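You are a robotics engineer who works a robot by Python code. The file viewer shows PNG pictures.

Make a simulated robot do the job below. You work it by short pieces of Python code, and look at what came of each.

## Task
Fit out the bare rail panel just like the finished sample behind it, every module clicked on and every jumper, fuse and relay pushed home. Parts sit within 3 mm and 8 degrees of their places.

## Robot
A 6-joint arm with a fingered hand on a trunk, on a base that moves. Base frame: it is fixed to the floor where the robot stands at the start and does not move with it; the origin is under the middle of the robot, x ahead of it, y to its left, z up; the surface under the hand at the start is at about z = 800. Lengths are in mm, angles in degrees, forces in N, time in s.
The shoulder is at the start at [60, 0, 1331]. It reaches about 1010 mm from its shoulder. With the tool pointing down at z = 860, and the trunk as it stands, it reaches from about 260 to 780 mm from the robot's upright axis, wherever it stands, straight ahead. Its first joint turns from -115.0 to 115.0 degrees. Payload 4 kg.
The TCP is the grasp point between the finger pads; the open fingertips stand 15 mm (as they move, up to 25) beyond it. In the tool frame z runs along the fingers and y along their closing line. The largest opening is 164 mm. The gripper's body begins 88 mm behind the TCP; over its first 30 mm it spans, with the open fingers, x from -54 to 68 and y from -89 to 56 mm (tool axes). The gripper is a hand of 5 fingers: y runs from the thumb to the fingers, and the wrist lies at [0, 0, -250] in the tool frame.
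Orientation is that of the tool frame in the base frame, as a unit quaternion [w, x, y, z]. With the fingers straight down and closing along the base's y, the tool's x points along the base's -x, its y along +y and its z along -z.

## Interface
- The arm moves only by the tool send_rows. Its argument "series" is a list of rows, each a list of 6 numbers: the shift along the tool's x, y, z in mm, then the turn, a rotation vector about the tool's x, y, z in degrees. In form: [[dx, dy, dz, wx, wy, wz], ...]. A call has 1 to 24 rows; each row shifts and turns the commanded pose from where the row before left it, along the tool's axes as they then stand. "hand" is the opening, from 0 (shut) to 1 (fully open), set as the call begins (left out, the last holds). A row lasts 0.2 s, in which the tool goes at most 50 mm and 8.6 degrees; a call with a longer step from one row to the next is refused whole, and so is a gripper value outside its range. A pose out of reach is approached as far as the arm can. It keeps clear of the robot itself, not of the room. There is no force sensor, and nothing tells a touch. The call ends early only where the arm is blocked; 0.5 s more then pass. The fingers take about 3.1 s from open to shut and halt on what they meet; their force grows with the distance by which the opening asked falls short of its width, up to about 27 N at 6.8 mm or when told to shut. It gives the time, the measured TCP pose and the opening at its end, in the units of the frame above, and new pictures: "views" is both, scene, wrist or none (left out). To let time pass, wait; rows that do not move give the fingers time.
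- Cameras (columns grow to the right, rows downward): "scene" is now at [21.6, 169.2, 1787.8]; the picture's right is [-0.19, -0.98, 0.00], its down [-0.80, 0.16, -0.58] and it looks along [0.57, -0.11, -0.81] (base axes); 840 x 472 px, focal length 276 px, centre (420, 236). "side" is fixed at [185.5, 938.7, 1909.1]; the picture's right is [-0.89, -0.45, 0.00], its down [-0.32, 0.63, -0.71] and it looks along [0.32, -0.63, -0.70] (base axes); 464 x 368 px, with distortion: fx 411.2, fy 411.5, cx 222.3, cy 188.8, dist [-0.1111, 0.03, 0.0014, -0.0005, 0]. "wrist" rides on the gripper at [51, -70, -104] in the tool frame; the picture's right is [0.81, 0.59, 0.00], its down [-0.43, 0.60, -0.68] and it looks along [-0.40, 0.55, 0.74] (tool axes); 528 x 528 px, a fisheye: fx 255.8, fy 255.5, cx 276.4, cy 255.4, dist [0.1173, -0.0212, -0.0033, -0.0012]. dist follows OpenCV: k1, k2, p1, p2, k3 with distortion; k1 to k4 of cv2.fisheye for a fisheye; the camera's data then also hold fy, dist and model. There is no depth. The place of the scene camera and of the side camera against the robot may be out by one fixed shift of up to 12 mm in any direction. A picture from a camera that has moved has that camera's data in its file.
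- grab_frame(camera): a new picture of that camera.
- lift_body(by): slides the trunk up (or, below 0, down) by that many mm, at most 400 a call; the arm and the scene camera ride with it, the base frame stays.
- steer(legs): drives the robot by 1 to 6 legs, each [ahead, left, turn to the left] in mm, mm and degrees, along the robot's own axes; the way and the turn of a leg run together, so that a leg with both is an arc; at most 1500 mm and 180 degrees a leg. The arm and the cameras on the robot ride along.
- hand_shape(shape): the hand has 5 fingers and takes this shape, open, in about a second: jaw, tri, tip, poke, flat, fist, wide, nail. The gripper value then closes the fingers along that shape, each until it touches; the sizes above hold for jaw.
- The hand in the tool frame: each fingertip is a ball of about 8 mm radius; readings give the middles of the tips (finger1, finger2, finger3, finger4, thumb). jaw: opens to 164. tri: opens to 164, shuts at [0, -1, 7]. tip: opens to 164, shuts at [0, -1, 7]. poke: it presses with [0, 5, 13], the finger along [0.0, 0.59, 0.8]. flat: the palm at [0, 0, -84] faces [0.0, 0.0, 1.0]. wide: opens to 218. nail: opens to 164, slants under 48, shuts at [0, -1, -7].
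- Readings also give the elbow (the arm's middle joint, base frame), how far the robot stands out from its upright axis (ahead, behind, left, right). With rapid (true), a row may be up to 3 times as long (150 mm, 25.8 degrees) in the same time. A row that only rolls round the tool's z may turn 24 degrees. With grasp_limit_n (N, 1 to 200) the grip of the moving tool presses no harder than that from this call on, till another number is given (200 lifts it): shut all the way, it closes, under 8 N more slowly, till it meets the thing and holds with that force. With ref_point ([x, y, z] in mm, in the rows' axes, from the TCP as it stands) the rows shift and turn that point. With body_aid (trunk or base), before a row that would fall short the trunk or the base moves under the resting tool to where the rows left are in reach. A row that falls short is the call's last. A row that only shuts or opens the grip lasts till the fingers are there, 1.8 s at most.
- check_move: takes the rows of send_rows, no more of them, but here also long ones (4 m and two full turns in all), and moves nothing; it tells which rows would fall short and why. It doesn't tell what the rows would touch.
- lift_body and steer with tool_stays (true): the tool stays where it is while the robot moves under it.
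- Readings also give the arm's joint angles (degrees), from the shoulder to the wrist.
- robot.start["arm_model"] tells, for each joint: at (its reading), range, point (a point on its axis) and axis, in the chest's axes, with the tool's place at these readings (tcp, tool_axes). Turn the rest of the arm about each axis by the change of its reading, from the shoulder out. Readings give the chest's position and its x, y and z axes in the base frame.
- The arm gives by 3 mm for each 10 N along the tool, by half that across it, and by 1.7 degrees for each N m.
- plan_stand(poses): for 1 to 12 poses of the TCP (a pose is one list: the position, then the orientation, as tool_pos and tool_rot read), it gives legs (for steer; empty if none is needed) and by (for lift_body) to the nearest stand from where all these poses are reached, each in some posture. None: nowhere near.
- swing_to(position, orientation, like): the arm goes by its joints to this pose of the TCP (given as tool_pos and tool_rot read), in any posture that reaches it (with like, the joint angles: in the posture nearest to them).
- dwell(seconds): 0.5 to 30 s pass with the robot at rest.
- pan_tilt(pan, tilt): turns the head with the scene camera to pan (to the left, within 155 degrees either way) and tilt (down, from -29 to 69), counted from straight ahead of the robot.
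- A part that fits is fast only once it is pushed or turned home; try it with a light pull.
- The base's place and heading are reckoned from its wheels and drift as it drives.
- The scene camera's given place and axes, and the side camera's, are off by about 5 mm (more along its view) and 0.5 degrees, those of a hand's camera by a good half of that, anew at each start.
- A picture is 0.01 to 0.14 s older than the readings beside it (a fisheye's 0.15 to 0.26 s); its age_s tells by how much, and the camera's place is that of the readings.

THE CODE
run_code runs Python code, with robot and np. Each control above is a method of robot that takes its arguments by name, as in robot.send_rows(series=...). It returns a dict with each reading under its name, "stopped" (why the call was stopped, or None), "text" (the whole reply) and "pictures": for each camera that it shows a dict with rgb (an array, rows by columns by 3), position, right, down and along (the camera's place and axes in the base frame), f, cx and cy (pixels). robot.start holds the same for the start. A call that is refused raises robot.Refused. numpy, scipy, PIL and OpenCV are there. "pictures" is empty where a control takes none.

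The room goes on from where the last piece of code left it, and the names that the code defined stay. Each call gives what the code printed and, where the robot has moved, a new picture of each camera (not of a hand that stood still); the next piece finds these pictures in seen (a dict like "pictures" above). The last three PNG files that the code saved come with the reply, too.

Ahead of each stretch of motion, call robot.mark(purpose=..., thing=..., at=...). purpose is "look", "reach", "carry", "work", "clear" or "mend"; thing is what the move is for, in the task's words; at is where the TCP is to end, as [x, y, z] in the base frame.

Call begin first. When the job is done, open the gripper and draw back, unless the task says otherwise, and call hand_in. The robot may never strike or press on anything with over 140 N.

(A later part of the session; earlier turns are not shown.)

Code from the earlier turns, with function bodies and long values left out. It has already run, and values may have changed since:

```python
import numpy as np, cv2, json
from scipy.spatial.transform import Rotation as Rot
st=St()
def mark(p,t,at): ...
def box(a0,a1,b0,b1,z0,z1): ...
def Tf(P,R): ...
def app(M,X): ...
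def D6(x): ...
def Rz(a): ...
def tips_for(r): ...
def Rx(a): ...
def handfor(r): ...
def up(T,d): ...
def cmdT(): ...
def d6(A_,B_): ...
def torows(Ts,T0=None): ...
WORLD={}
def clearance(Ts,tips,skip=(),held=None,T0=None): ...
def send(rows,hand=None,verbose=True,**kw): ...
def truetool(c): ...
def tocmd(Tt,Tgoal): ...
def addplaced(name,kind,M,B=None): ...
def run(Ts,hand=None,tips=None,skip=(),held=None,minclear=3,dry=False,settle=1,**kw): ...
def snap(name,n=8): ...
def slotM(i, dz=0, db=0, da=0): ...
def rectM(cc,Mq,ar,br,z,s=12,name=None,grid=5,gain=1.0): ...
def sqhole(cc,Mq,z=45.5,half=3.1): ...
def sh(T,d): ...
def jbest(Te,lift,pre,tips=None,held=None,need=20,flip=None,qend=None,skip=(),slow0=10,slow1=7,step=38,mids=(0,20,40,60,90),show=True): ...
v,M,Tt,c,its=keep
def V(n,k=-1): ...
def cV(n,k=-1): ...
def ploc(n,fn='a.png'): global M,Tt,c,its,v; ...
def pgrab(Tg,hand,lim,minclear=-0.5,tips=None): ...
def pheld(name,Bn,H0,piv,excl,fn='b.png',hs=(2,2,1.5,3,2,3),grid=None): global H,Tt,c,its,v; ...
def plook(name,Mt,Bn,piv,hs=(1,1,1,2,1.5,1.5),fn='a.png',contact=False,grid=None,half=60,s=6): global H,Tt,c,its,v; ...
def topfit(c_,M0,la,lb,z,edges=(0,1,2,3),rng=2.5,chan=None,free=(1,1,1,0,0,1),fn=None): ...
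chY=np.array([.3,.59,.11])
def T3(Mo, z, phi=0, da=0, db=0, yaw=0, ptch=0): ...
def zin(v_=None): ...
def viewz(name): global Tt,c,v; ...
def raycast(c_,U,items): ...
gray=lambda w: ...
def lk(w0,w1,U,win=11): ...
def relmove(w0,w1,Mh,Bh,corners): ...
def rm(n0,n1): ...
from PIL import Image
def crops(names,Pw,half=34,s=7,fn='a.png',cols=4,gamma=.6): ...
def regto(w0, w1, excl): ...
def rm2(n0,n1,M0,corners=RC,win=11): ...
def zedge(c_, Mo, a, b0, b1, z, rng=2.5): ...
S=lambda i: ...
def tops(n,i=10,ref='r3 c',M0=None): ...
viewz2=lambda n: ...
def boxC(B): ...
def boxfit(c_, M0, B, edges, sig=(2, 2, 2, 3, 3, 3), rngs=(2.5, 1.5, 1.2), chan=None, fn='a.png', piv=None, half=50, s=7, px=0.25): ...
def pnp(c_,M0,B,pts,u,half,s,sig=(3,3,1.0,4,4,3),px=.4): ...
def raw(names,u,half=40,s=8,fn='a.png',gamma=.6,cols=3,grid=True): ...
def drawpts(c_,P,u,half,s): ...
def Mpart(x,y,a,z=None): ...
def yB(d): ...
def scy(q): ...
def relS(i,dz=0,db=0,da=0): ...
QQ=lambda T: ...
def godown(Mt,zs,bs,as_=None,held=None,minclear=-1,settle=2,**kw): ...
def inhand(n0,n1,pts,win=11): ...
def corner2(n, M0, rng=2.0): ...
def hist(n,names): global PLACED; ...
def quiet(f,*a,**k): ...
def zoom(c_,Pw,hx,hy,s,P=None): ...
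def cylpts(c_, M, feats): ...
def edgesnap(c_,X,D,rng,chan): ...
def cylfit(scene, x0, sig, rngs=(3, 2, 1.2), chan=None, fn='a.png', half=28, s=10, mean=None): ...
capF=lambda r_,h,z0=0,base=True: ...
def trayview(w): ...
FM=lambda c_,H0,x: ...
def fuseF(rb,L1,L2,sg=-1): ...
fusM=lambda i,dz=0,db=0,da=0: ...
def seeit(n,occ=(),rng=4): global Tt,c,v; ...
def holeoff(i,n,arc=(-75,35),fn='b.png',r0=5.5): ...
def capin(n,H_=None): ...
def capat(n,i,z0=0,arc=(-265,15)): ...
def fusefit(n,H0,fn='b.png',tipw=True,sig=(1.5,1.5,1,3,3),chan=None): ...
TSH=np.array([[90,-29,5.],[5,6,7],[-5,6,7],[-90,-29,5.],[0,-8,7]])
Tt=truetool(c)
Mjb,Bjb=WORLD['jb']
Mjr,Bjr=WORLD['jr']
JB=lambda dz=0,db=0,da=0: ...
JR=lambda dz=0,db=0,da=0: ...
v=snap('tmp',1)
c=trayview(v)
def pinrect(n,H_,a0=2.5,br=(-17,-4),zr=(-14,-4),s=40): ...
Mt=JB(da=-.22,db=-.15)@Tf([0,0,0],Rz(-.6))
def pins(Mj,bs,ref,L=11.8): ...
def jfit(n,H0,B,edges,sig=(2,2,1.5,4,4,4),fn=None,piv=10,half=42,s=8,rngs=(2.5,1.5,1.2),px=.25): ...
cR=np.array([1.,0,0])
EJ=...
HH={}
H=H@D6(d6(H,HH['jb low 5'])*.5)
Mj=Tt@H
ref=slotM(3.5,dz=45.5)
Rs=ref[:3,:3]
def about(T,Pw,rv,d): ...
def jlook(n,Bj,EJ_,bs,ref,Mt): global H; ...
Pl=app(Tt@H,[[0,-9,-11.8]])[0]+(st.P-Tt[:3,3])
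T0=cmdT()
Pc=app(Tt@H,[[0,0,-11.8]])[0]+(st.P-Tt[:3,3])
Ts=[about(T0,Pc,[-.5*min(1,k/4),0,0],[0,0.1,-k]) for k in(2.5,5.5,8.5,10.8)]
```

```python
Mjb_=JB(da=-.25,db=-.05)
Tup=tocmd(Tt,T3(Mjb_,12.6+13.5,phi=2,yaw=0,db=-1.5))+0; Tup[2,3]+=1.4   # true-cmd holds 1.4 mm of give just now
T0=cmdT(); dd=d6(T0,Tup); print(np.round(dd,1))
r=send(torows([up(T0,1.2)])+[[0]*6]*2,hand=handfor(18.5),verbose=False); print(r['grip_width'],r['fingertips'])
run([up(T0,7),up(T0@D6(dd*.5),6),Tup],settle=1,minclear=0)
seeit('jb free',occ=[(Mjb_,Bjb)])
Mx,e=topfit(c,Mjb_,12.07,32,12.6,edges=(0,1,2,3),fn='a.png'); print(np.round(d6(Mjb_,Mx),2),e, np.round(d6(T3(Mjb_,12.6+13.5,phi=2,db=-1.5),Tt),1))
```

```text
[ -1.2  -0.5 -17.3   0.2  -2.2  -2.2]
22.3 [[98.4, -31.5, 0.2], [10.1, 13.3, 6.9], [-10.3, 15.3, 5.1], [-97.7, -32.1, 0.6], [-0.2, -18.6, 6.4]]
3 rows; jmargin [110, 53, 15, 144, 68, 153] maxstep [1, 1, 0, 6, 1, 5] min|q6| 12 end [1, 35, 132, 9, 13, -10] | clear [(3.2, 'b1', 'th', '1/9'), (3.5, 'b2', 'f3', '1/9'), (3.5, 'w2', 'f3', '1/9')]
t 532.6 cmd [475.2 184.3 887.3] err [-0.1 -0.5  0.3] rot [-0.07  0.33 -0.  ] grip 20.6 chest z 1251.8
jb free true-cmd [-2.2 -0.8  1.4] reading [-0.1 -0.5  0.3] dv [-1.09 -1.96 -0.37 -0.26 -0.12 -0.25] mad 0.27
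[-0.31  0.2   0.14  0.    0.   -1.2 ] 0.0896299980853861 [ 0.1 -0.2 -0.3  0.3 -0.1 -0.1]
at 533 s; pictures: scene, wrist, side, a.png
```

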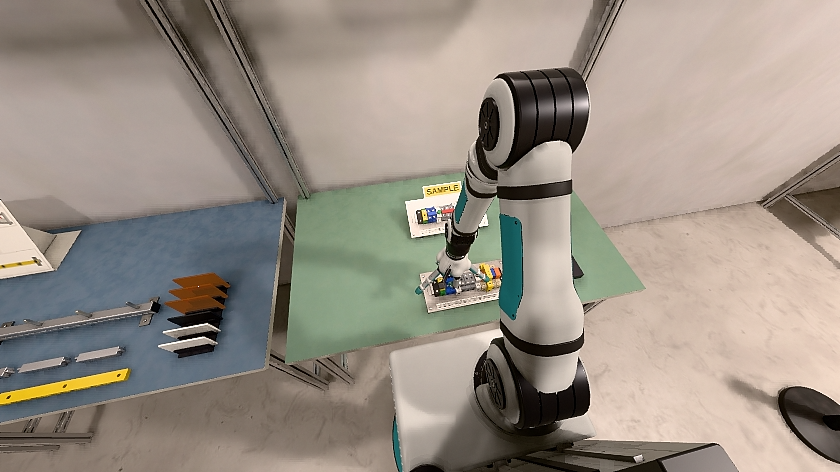

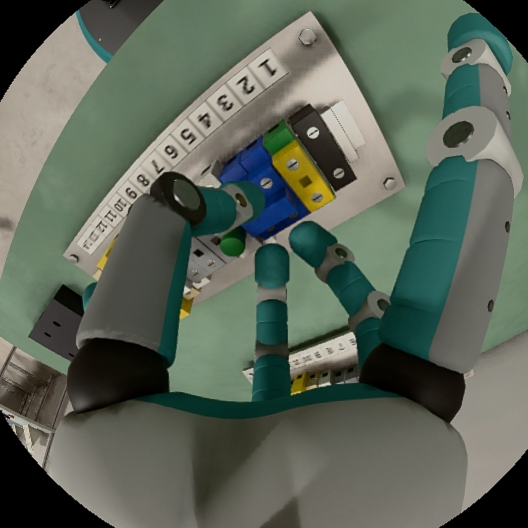

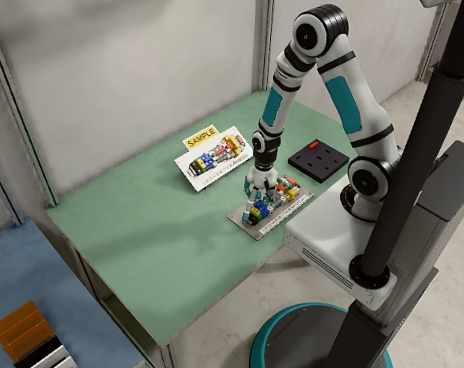

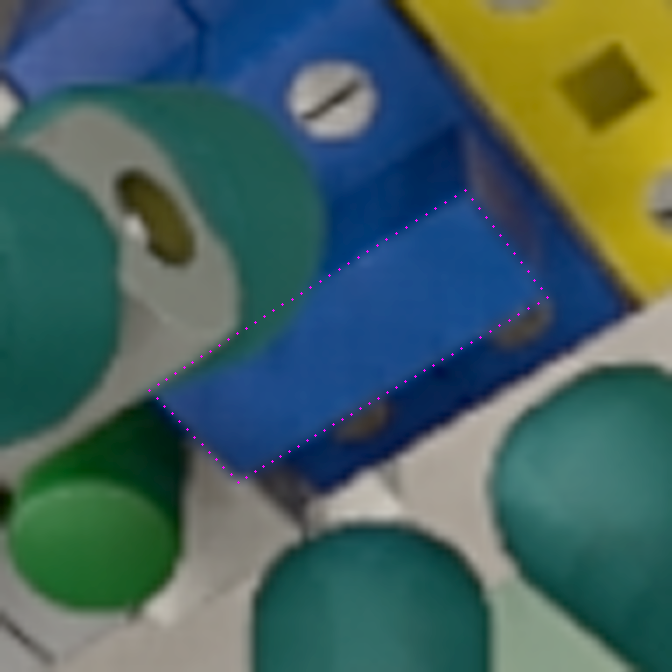

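```python
r=send([[0]*6]*3,hand=0,grasp_limit_n=12,verbose=False); print(r['fingertips'])
T0=cmdT(); run([up(T0,-3.5),up(T0,-6.6)],settle=2,minclear=-3,tips=TSH)
seeit('jb pressed',occ=[(Mjb_,Bjb)]); print(st.r['fingertips'])
addplaced('jb','jumper',Mjb_@Tf([-.2,.1,0],Rz(-1)),Bjb)
for n in('fr free 2','fr pressed','fr in 2','fr 4b','fr over','r1 pressed','r1 low'):
    cc=cV(n); print(n,[sqhole(cc,slotM(i)).tolist() for i in(6,7,8)])
```

```text
[[101.3, -32.4, -1.1], [6.2, 3.0, 10.3], [-5.7, 3.2, 9.3], [-101.0, -33.1, -1.3], [-0.5, -6.0, 6.6]]
2 rows; jmargin [111, 53, 15, 155, 68, 162] maxstep [0, 1, 0, 1, 1, 1] min|q6| 13 end [1, 36, 132, 9, 13, -10] | clear [(5.1, 'w1', 'f4', '6/6'), (6.3, 'fg', 'f3', '6/6'), (9.8, 'b2', 'f3', '6/6')]
t 535.2 cmd [475.2 184.3 880.7] err [ 0.4 -1.1  5.5] rot [-0.08 -0.08  0.09] grip 0.0 chest z 1252.4
jb pressed true-cmd [-1.6 -1.4  6.8] reading [ 0.4 -1.1  5.5] dv [-0.47 -2.   -0.83 -0.08 -0.04 -0.15] mad 0.27
[[89.0, -28.7, 5.1], [5.9, 2.1, 9.7], [-6.5, 3.0, 8.3], [-88.9, -29.8, 4.8], [-0.5, -6.0, 6.6]]
fr free 2 [[-0.04, -0.39, 6.02, 6.12], [0.19, 0.28, 5.96, 5.98], [0.05, -0.96, 6.7, 5.5]]
fr pressed [[-0.09, -0.55, 6.04, 6.13], [-0.03, 0.0, 6.07, 6.07], [-0.1, -0.47, 6.3, 6.31]]
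fr in 2 [[-0.11, -0.45, 6.16, 6.13], [-0.02, 0.24, 6.15, 5.9], [0.04, -0.28, 6.5, 6.63]]
fr 4b [[-0.08, -0.42, 6.03, 6.09], [0.12, 0.29, 6.02, 5.97], [0.02, -0.98, 6.79, 5.45]]
fr over [[-0.07, 0.02, 5.99, 6.26], [0.1, 0.74, 6.1, 5.99], [-0.04, -0.4, 6.22, 5.35]]
code107:7: RuntimeWarning: invalid value encountered in scalar divide
  m=np.abs(xs-sg*half)<1.9; dd=d*sg*m; j=dd.argmax(); w=np.clip(dd-dd[j]*0.5,0,None)*(np.abs(xs-xs[j])<1); e.append((xs*w).sum()/w.sum())
r1 pressed [[nan, -1.1, nan, 6.77], [1.7, 0.39, 6.37, 8.86], [0.05, -0.4, 6.05, 6.09]]
r1 low [[-0.13, -0.46, 5.96, 5.82], [0.13, 0.18, 5.83, 6.02], [0.09, -0.32, 6.18, 6.25]]
at 535 s; pictures: scene, wrist, side
```

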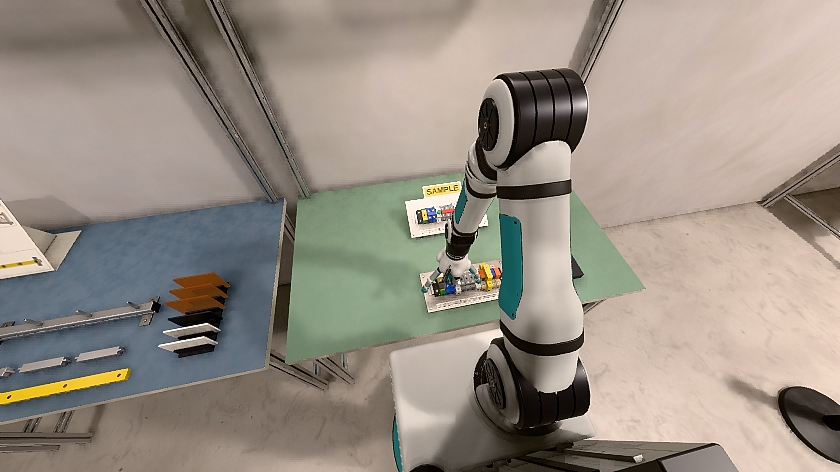

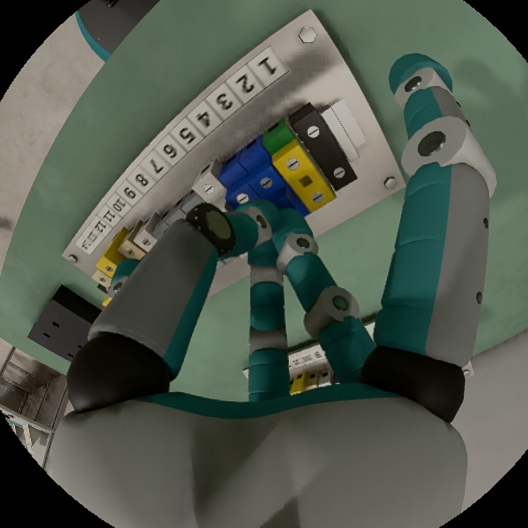

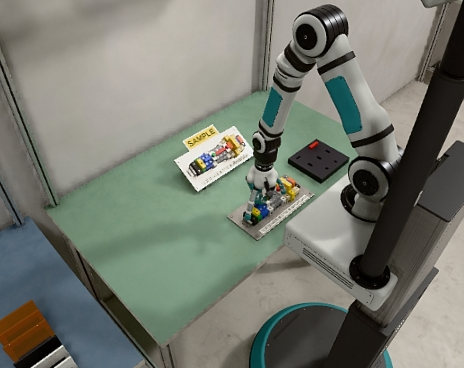

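```python
Th=sh(up(T3(Mjr,10.4,da=-.5,db=2),22),[2.1,3.3,0.5])
mark('reach','red jumper',up(Th,-22)[:3,3])
run([up(cmdT(),10),up(cmdT(),24)],settle=0,minclear=-3,skip=('jb',))
Ts,cl=jbest(Th,[3,-10,22],[-5,12,26],tips=tips_for(21),need=16,slow0=24)
run(Ts,hand=handfor(21),tips=tips_for(21),settle=2)
ploc('jr'); st.dvl=v['dv']
```

```text
2 rows; jmargin [111, 49, 14, 155, 65, 163] maxstep [0, 2, 1, 1, 2, 1] min|q6| 13 end [1, 31, 133, 8, 16, -8] | clear [(7.1, 'fg', 'f3', '1/6'), (7.8, 'w1', 'f4', '1/6'), (10.7, 'b1', 'f2', '1/6')]
t 536.1 cmd [475.2 184.3 904.7] err [-0.9 -0.3 -0.2] rot [-0.11  0.08 -0.01] grip 0.0 chest z 1251.7
0 15 [(31.3, 'fg', 'th', '1/94'), (38.3, 'y', 'th', '24/94')]
15 rows; jmargin [68, 47, 15, 158, 40, 128] maxstep [4, 3, 4, 1, 3, 3] min|q6| 16 end [44, 61, 78, 0, 41, -44] | clear [(15.8, 'jr', 'th', '45/45'), (23.2, 'fg', 'f3', '1/45'), (24.9, 'tray', 'f2', '45/45')]
t 540.2 cmd [ 563.7 -250.8  865.4] err [-0.1 -0.4  0. ] rot [ 0.07  0.09 -0.15] grip 26.3 chest z 1252.2
fit n=198 median 0.09 px, inliers 0.99
dv [-4.38 -1.24  1.12 -0.1  -0.25 -0.07] part [ 0.22 -0.04  0.05 -0.19 -0.02  0.04] true-cmd [-1.65 -4.61 -0.98]
tips in part [[36.5, -109.6, 48.7], [-18.3, -9.5, 31.2], [-18.4, 16.2, 32.6], [34.9, 116.5, 50.4], [19.7, 3.3, 31.4]]
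at 540 s; pictures: scene, wrist, side, a.png
```

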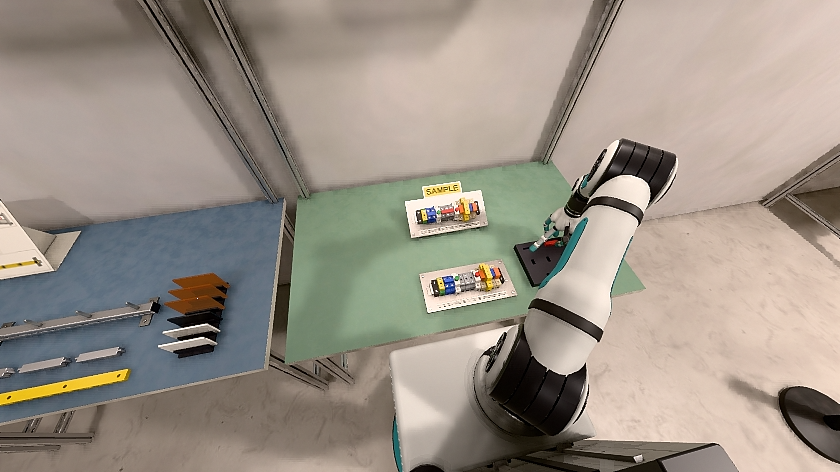

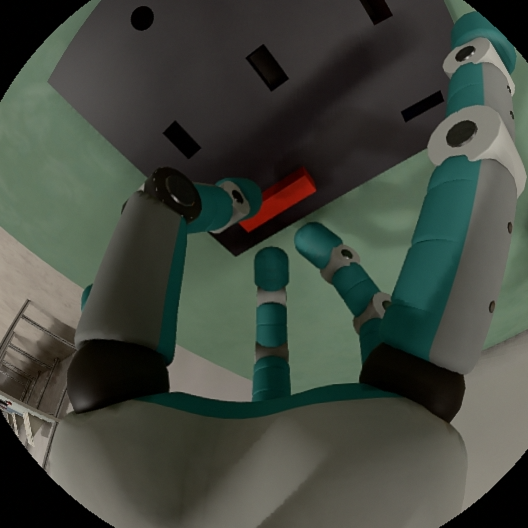

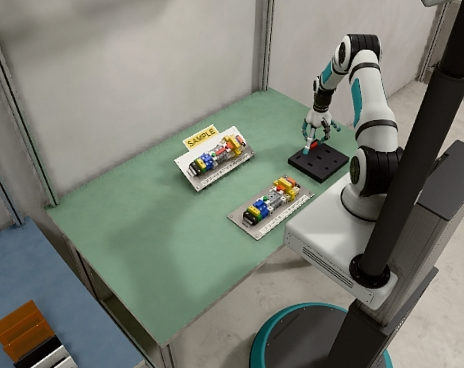

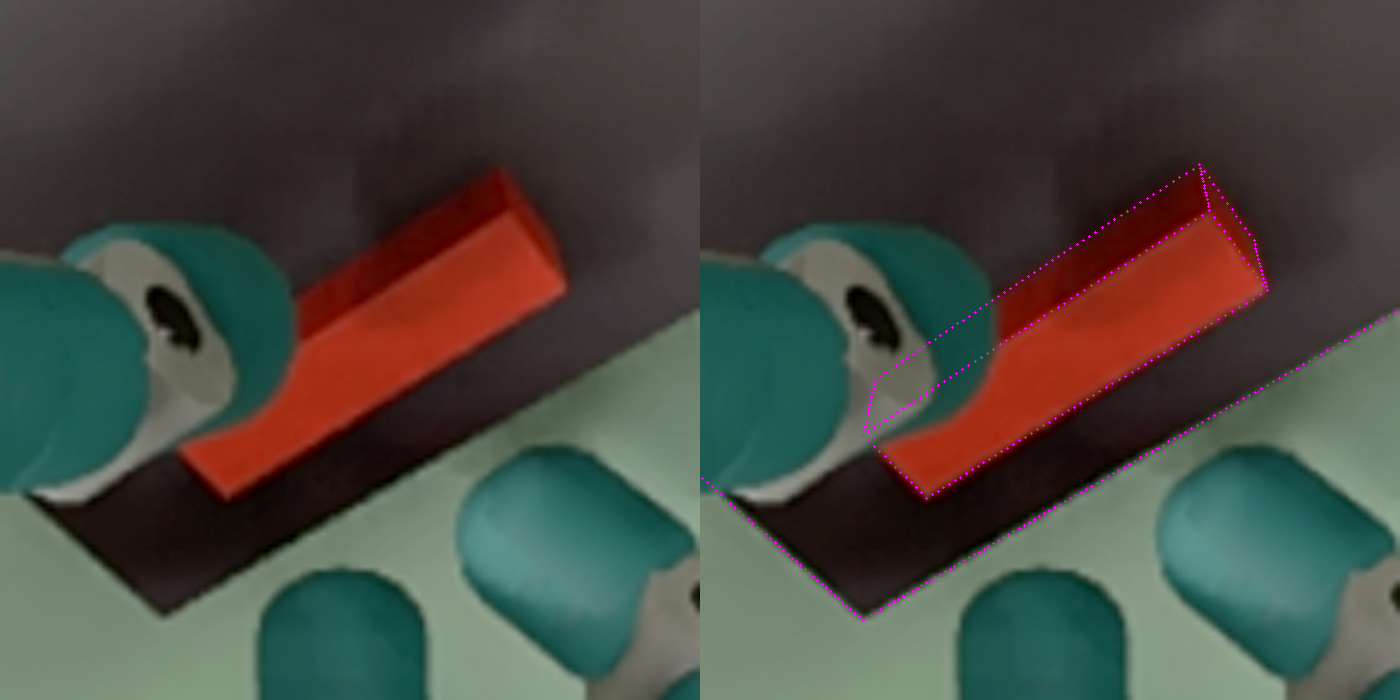

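```python
Mj3=M.copy(); WORLD.pop('jr')
pgrab(T3(Mj3,10.5,da=-1.3,db=1.5),handfor(12.3),5)
send([[0]*6],verbose=False); print(st.r['fingertips'])
v=snap('tmp',1); c=trayview(v); H0=np.linalg.inv(truetool(c))@Mj3
pheld('jr gripped',Bjr,H0,10,('jr',),hs=(2,2,1,3,4,3))
```

```text
to grasp [ 1.9  0.1 21.4  0.1  0.4 -0.1]
3 rows; jmargin [68, 80, 70, 164, 40, 128] maxstep [0, 2, 1, 0, 0, 0] min|q6| 41 end [44, 63, 76, 0, 41, -44] | clear [(3.0, 'tray', 'f2', '9/9'), (28.5, 'table', 'f2', '9/9'), (89.8, 'panel', 'f1', '9/9')]
t 541.2 cmd [ 563.8 -248.9  844. ] err [ 0.5 -0.1  0.4] rot [ 0.3   0.14 -0.21] grip 26.3 chest z 1252.2
grip 12.5 [[95.9, -31.5, 1.2], [7.5, 10.7, 5.4], [-8.5, 10.9, 5.3], [-96.0, -31.4, 0.3], [-0.1, -13.0, 6.0]]
[[92.3, -30.0, 2.6], [7.5, 10.7, 5.4], [-8.5, 10.9, 5.3], [-93.0, -29.6, 3.1], [-0.1, -13.0, 6.0]]
fit n=45 median 0.06 px, inliers 0.87
fit n=177 median 0.10 px, inliers 0.89
dh [-0.63  1.55 -0.3  -0.92  0.39 -0.01] true-cmd [-1.59 -4.01 -1.59] tips in part [[29.1, -93.1, 12.9], [-11.4, -8.2, 11.1], [-11.6, 7.8, 11.4], [29.0, 92.2, 15.0], [12.3, -0.7, 10.7]]
at 543 s; pictures: scene, wrist, side, b.png
```

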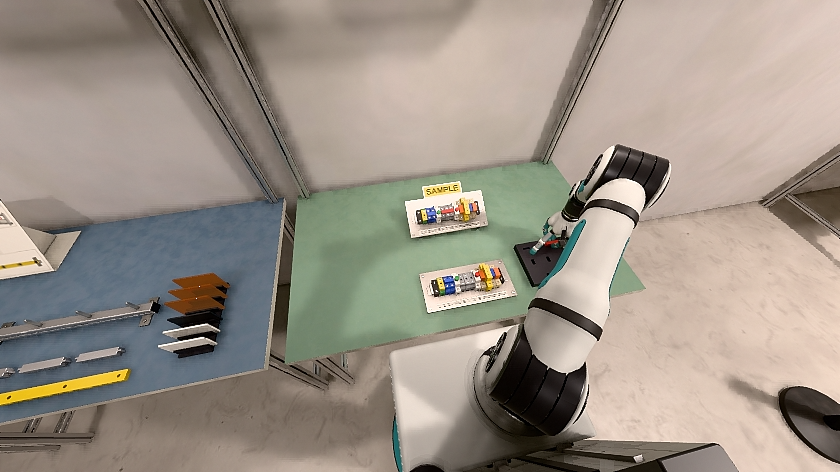

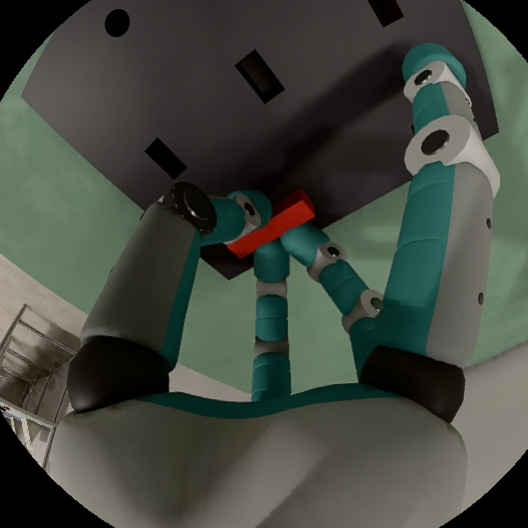

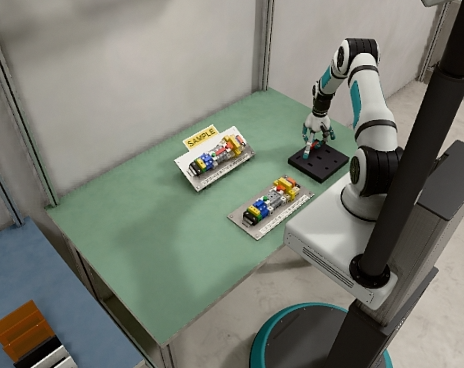

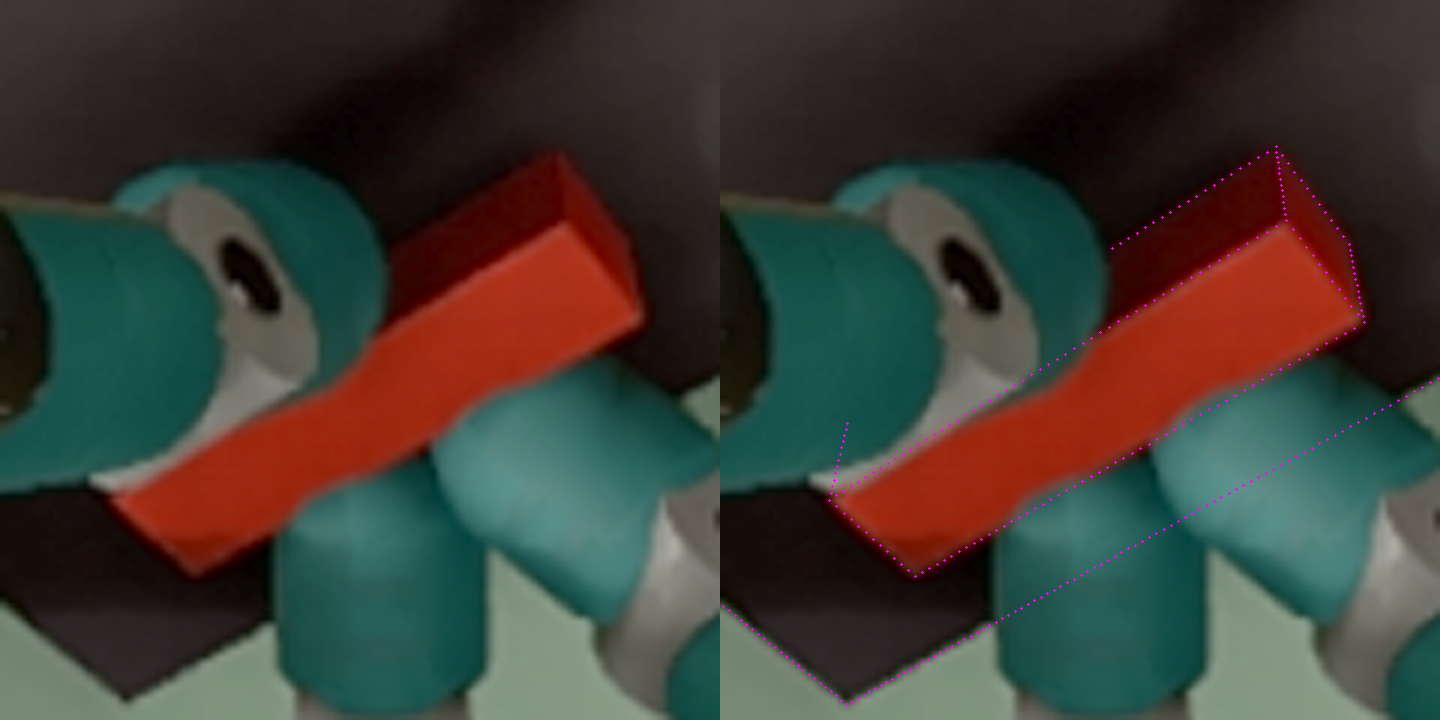

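```python
mark('carry','red jumper',(JR()@np.linalg.inv(H))[:3,3])
Bjr2=Bjr+[box(-2.5,2.5,-20.5,20.5,-12,0)]
T0=cmdT(); run([up(T0,6),up(T0,15),up(T0,30)],settle=2,minclear=-1)
pheld('jr lifted',Bjr,H,10,('jr',),hs=(1,1,1,3,4,2))
print(st.r['fingertips'], WORLD['y'][1])
Hi=np.linalg.inv(H)
for roll in(0,3): print(roll,clearance([JR(dz=0 if roll==0 else 12)@Tf([0,0,0],Rx(roll))@Hi],st.r['fingertips'],skip=('g1','g2','g3')))
```

```text
3 rows; jmargin [68, 78, 69, 164, 39, 128] maxstep [0, 2, 1, 0, 1, 0] min|q6| 41 end [44, 60, 78, 0, 42, -44] | clear [(6.0, 'tray', 'th', '1/9'), (31.6, 'table', 'th', '1/9'), (103.8, 'panel', 'f1', '1/9')]
t 544.5 cmd [ 563.8 -248.9  874. ] err [-1.3  0.   0.3] rot [ 0.24  0.05 -0.21] grip 12.5 chest z 1252.2
fit n=181 median 0.16 px, inliers 0.93
dh [-0.55  0.23 -0.91  0.13 -0.06  0.65] true-cmd [-3.02 -2.84  0.28] tips in part [[28.6, -93.7, 14.0], [-11.0, -8.3, 12.1], [-11.0, 7.7, 12.3], [30.6, 91.6, 15.7], [14.3, -1.2, 11.2]]
[[92.3, -30.0, 2.6], [7.5, 10.7, 5.4], [-8.5, 10.9, 5.3], [-93.0, -29.6, 3.1], [0.1, -14.5, 6.4]] [array([[-44.87,  -8.7 ,   5.  ],
       [ 44.87,   8.7 ,  45.44]]), array([[-26.3 ,  -8.45,   0.  ],
       [-18.6 ,   8.45,   5.  ]]), array([[18.6 , -8.45,  0.  ],
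       [26.3 ,  8.45,  5.  ]]), array([[-25.13,  -8.7 ,  45.44],
       [ 25.13,   8.7 ,  70.37]])]
0 [(0.1, 'y', 'f4', '1/1'), (8.2, 'pe', 'f1', '1/1'), (8.9, 'r2', 'f4', '1/1'), (10.7, 'fg', 'f2', '1/1')]
3 [(5.6, 'y', 'f4', '1/1'), (11.9, 'fg', 'f2', '1/1'), (14.1, 'fr', 'f3', '1/1'), (14.5, 'pe', 'f1', '1/1')]
at 545 s; pictures: scene, wrist, side, b.png
```

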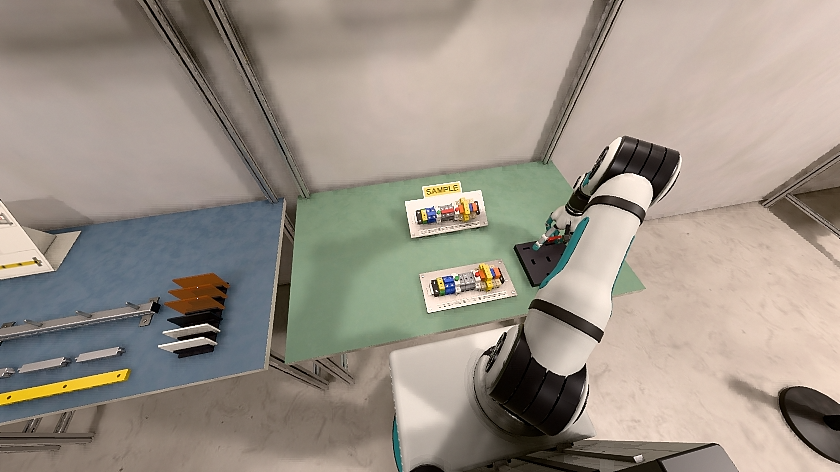

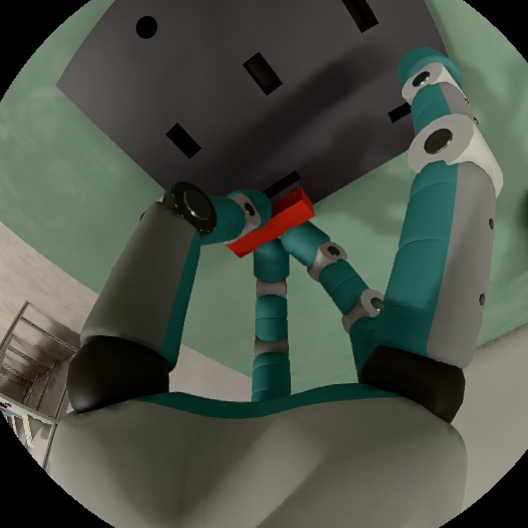

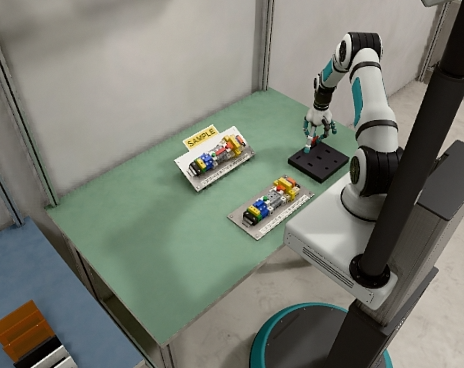

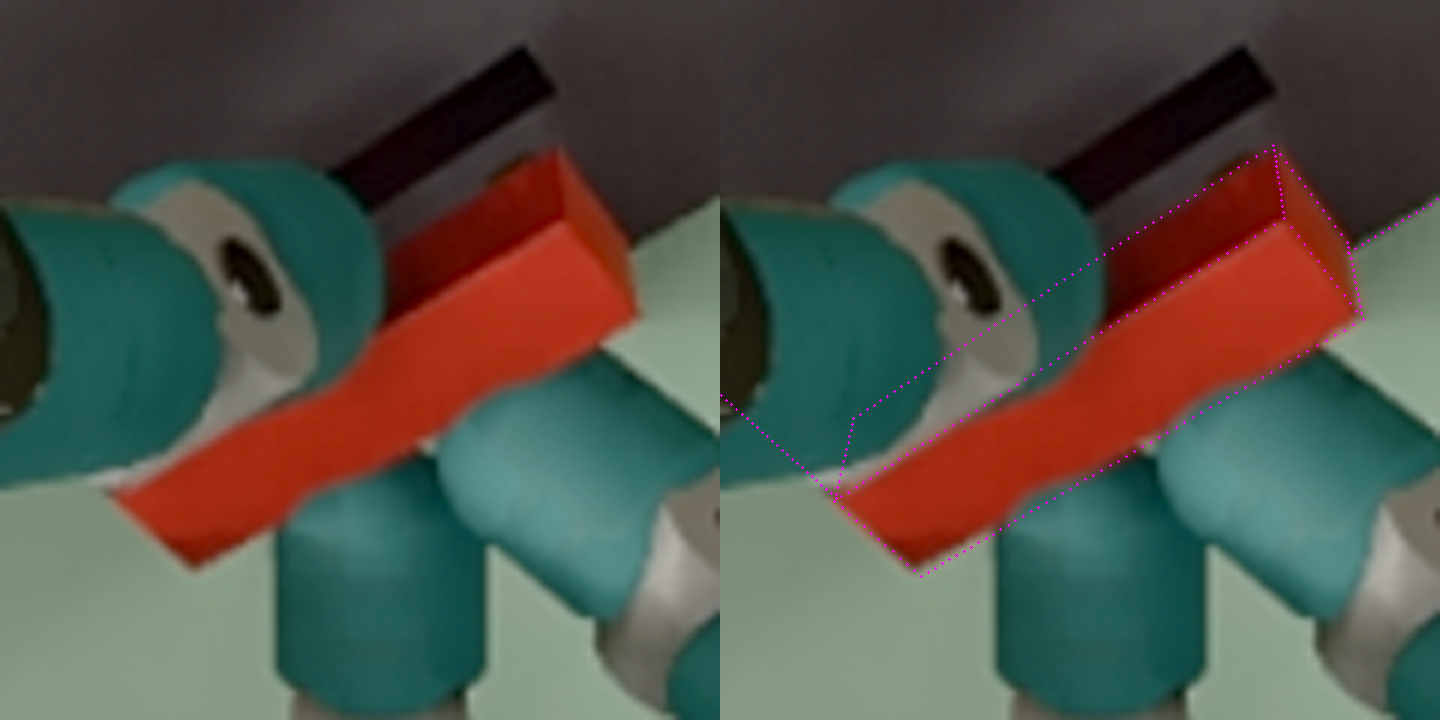

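```python
refR=slotM(7,dz=45.5); MtR=slotM(7,dz=45.5,db=0.0)
def jpose(z,b=0,a=0,roll=0,yaw=0): return refR@Tf([a,b,z-11.8],Rz(yaw)@Rx(roll))@Tf([0,0,11.8],np.eye(3))
Te=sh(jpose(18.5,b=0.2,roll=2.5)@Hi,[2.4,1.1,-1.0])
Ts,cl=jbest(Te,[-8,10,34],[0,0,28],held=(H,Bjr2),need=16,slow0=24)
run(Ts,held=(H,Bjr2),settle=2,minclear=1.5)
plook('jr over',MtR,Bjr,10,hs=(1,1,1,2,3,2),half=55,s=6.5 if 0 else 6)
print(pins(Tt@H,(-18,0,18),refR)); print([sqhole(c,slotM(i)).tolist() for i in(2,6)])
```

```text
0 13 [(9.5, 'y', 'held', '72/73'), (23.4, 'fr', 'held', '73/73')]
20 14 [(19.6, 'y', 'held', '78/79'), (29.6, 'fr', 'held', '79/79')]
14 rows; jmargin [69, 48, 14, 150, 38, 128] maxstep [4, 4, 5, 2, 4, 5] min|q6| 14 end [7, 34, 132, -14, 14, 7] | clear [(2.6, 'fg', 'held', '42/42'), (4.6, 'g2', 'held', '42/42'), (5.1, 'fr', 'held', '41/42')]
t 548.4 cmd [475.2 123.1 890.8] err [-0.1  1.8 -0.8] rot [-0.23 -0.06  0.06] grip 12.6 chest z 1252.7
fit n=2093 median 0.29 px, inliers 0.84
dv [ 0.43 -2.43 -1.35 -0.15 -0.26 -0.19] dh [-0.14  0.15 -0.43  1.1  -0.07 -0.64] sd [0.23 0.17 0.43 0.54 0.52 0.32]
VS PLACE [ 0.06 -2.02 18.46  4.1   0.16 -0.39] true-cmd [-2.65  1.12  1.37] tips in part [[29.8, -93.4, 16.2], [-10.7, -8.6, 12.7], [-10.9, 7.4, 12.6], [29.7, 91.9, 14.3], [13.2, -1.4, 11.8]]
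[[-0.09, -19.13, 5.41], [0.03, -1.17, 6.69], [0.16, 16.78, 7.98]]
[[0.14, -0.2, 6.12, 6.17], [1.13, nan, 5.03, nan]]
at 548 s; pictures: scene, wrist, side, a.png
```

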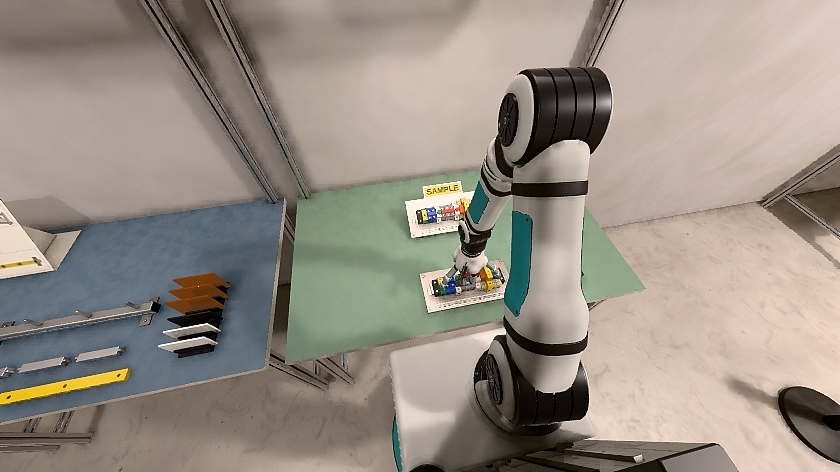

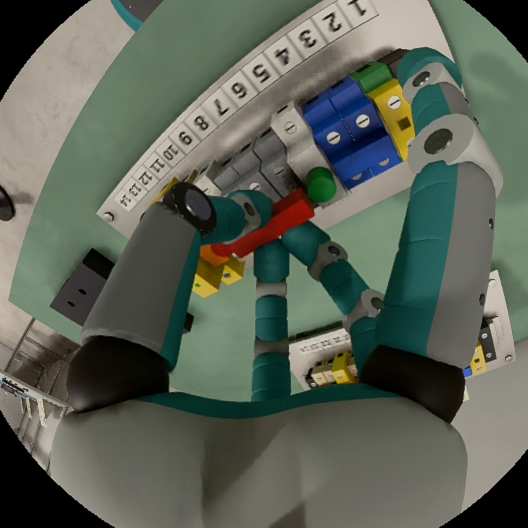

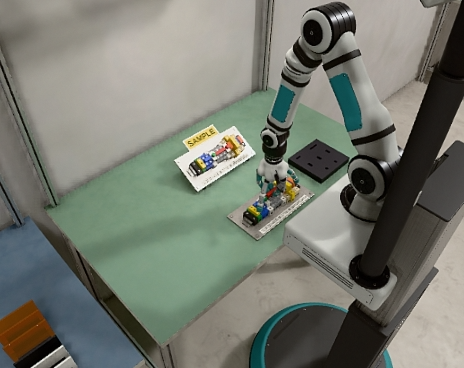

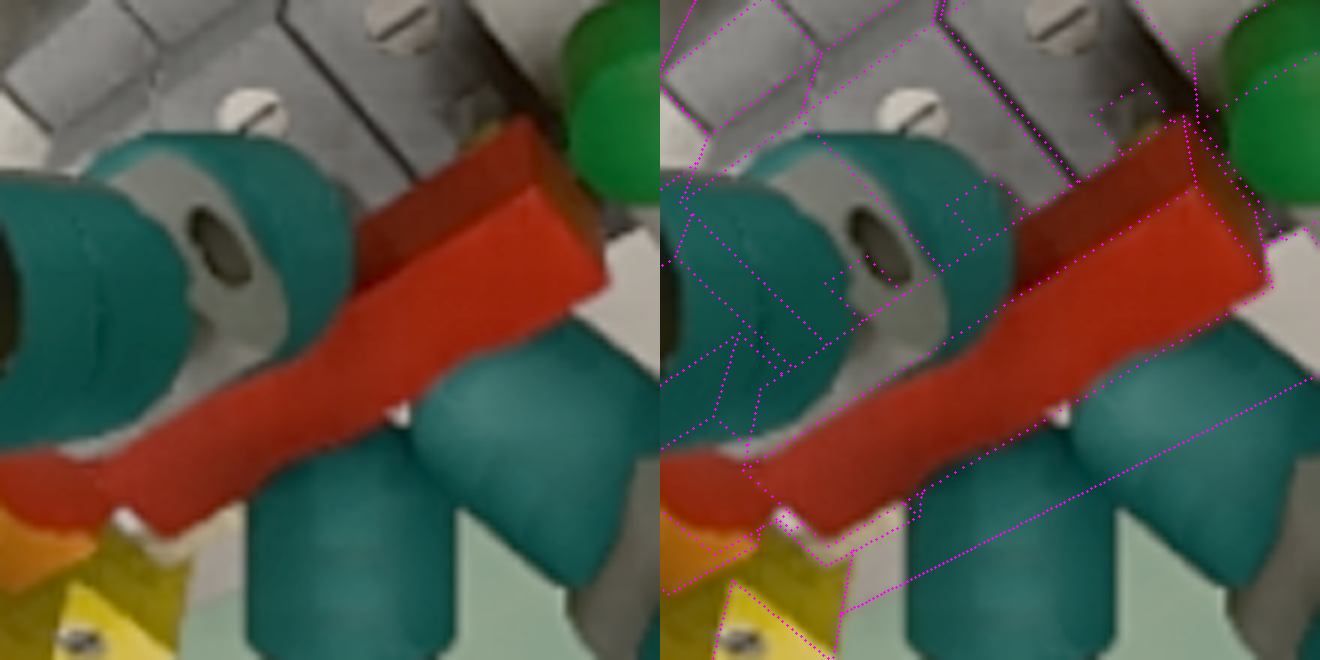

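```python
raw(['jr gripped','jr lifted','jr over'],(270,222),half=50,s=7,cols=2,gamma=.6,fn='b.png')
cRG=np.array([1,-1,0.]); cY=np.array(chY)
EJR=[(0,1,.15,.85,cR),(1,2,.02,.12,cRG),(1,2,.42,.52,cRG),(1,2,.82,.97,cRG),(2,3,.05,.4,cRG),(0,3,.03,.36,cR),(0,4,.15,.8,cR),(4,7,.18,.33,cRG),(4,5,.1,.7,cRG)]
ims=[]
for n in('jr gripped','jr lifted','jr over'):
    Hn,res,im=jfit(n,H,Bjr,EJR,half=52,s=7); HH[n]=Hn; ims.append(im); print(n,np.round(d6(H,Hn),2),res,app(np.linalg.inv(Hn),V(n)['tips'])[[1,2,4]].round(1).tolist())
print(pins(Tt@Hn,(-18,0,18),refR))
Image.fromarray(np.hstack(ims[1:])).save('a.png')
```

```text
jr gripped [ 0.45 -0.52  1.16 -1.07  0.9  -0.21] [0.1, 0.1, 0.11, 0.02, -0.09, -0.14, -0.03, -0.08, -0.09] [[-11.3, -8.3, 11.2], [-11.6, 7.7, 11.5], [12.3, -0.6, 11.1]]
jr lifted [ 0.47 -0.44  0.59 -1.34  0.64 -0.45] [0.19, 0.38, -0.1, 0.08, -0.06, -0.12, 0.09, -0.1, -0.11] [[-11.3, -8.5, 11.8], [-11.6, 7.5, 12.1], [13.9, -0.9, 11.2]]
jr over [ 0.24 -0.35  0.32 -0.53  0.66 -0.27] [0.05, 0.43, -0.0, 0.16, -0.1, -0.14, -0.14, -0.22, -0.61] [[-11.1, -8.4, 12.1], [-11.3, 7.6, 12.3], [12.8, -1.1, 11.6]]
[[-0.07, -19.62, 5.86], [0.14, -1.66, 6.98], [0.35, 16.31, 8.1]]
at 548 s; pictures: b.png, a.png
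```

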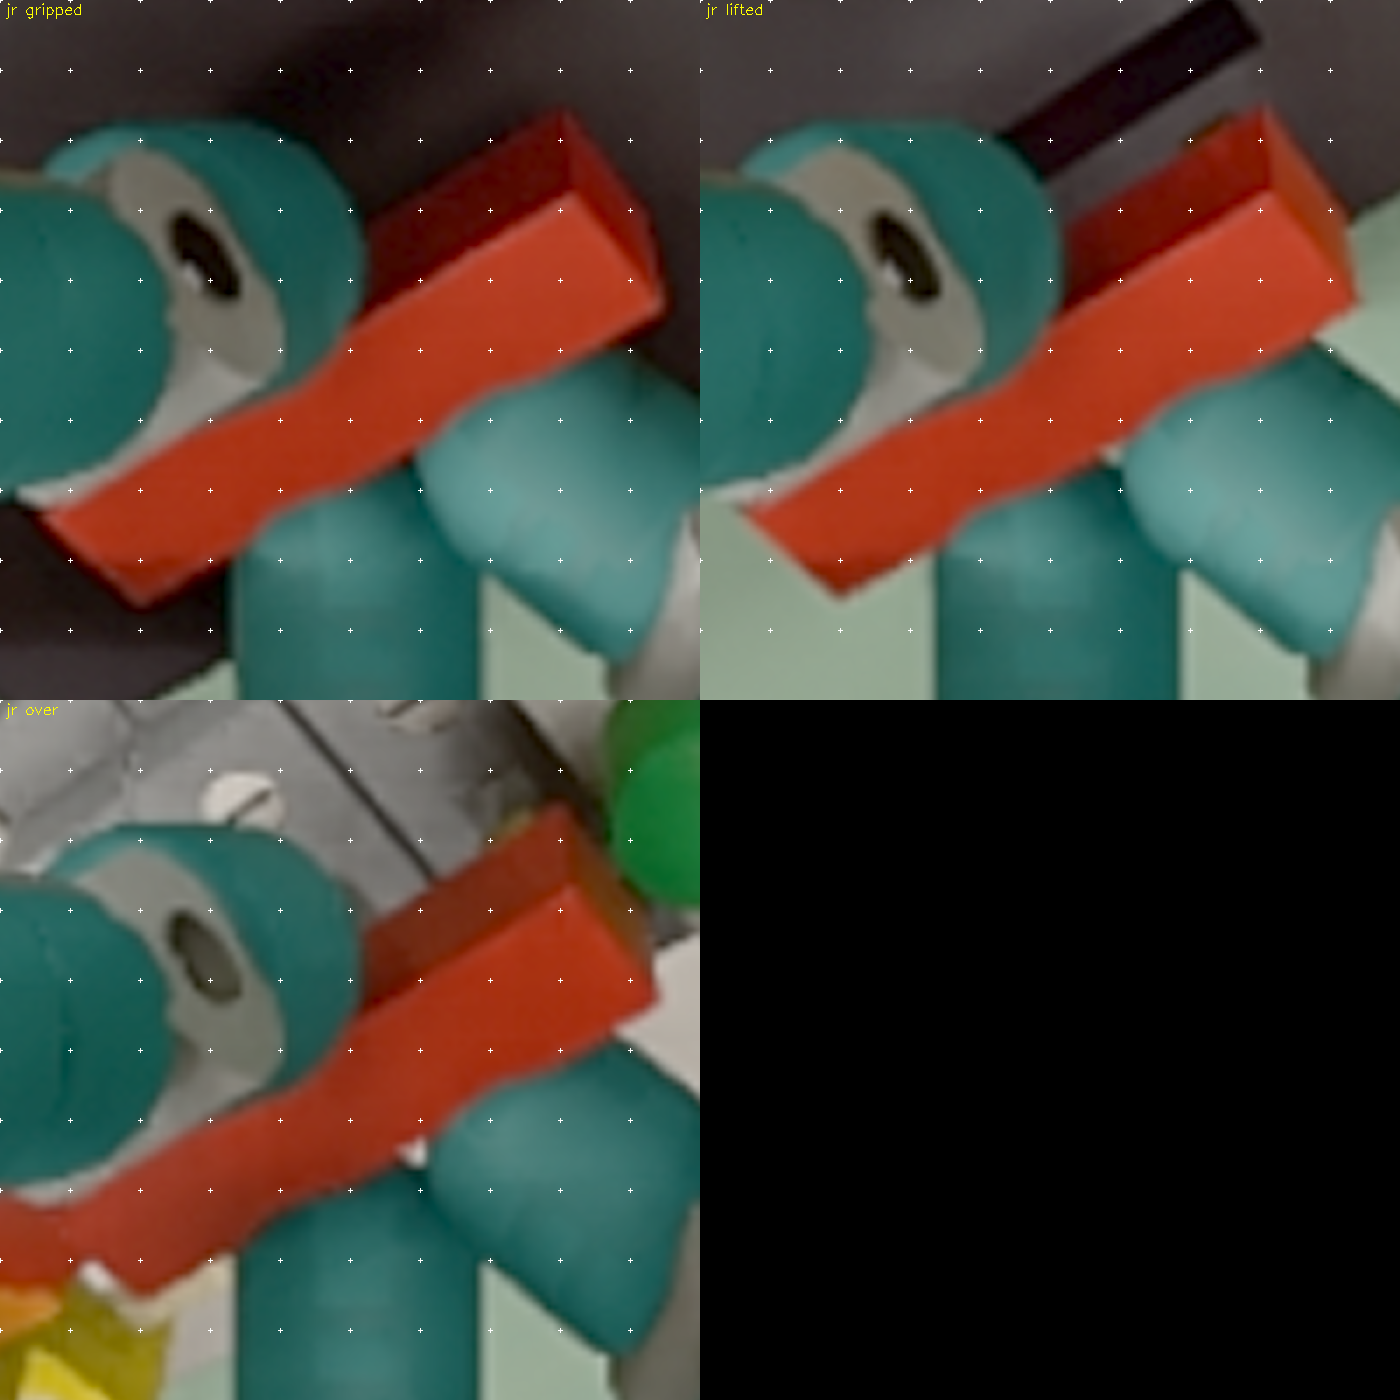

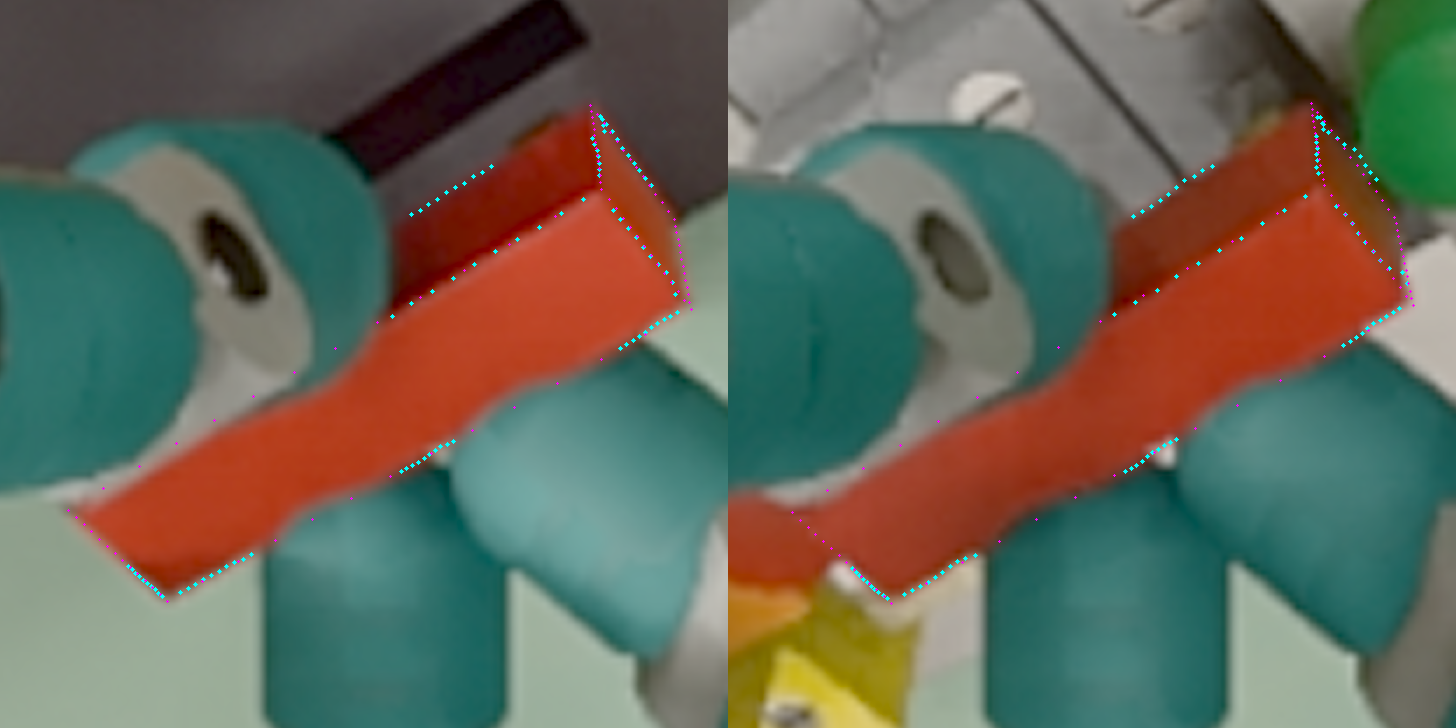

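```python
def tmatch(n0,n1,Mq,ar,br,z=45.5,s=10,rg=1.5):
    A=rectM(cV(n0),Mq,ar,br,z,s,grid=0).astype(np.float32).mean(2); B=rectM(cV(n1),Mq,(ar[0]-rg,ar[1]+rg),(br[0]-rg,br[1]+rg),z,s,grid=0).astype(np.float32).mean(2)
    hp=lambda I:cv2.GaussianBlur(I,(0,0),1.5)-cv2.GaussianBlur(I,(0,0),14); R=cv2.matchTemplate(hp(B),hp(A),cv2.TM_CCOEFF_NORMED); j=np.unravel_index(R.argmax(),R.shape); return (round(j[0]/s-rg,2),round(j[1]/s-rg,2),round(float(R.max()),2))
ims=[]
for n in('fr in 2','jr over'):
    im=rectM(cV(n),slotM(7),(-8,24),(-30,30),45.5,14,grid=0); im=(255*np.clip(im/255.,0,1)**.55).astype(np.uint8).copy()
    for k,b0 in((-18,-.45),(0,.22),(18,-.4)):
        for a in(-3.1,3.1):
            for b in(-3.1,3.1): cv2.drawMarker(im,(int(round((30+k+b0+b)*14)),int(round((8+a)*14))),(255,0,255),cv2.MARKER_CROSS,7,1)
    ims.append(im)
Image.fromarray(np.vstack(ims)).save('a.png')
def localreg(n):
    for n0 in('fr in 2','fr 4b'): print(n0,'screw6',tmatch(n0,n,slotM(6),(7.5,17),(-4,5)),'screw7',tmatch(n0,n,slotM(7),(12,17.5),(-5,4)),'seam',tmatch(n0,n,slotM(6),(4,19),(5,13)))
localreg('jr over')
```

```text
fr in 2 screw6 (np.float64(0.0), np.float64(0.0), 0.85) screw7 (np.float64(0.0), np.float64(-0.1), 0.87) seam (np.float64(-1.2), np.float64(0.1), 0.96)
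fr 4b screw6 (np.float64(0.0), np.float64(0.1), 0.83) screw7 (np.float64(-0.1), np.float64(-0.1), 0.85) seam (np.float64(-1.5), np.float64(0.2), 0.94)
at 548 s; pictures: a.png
```

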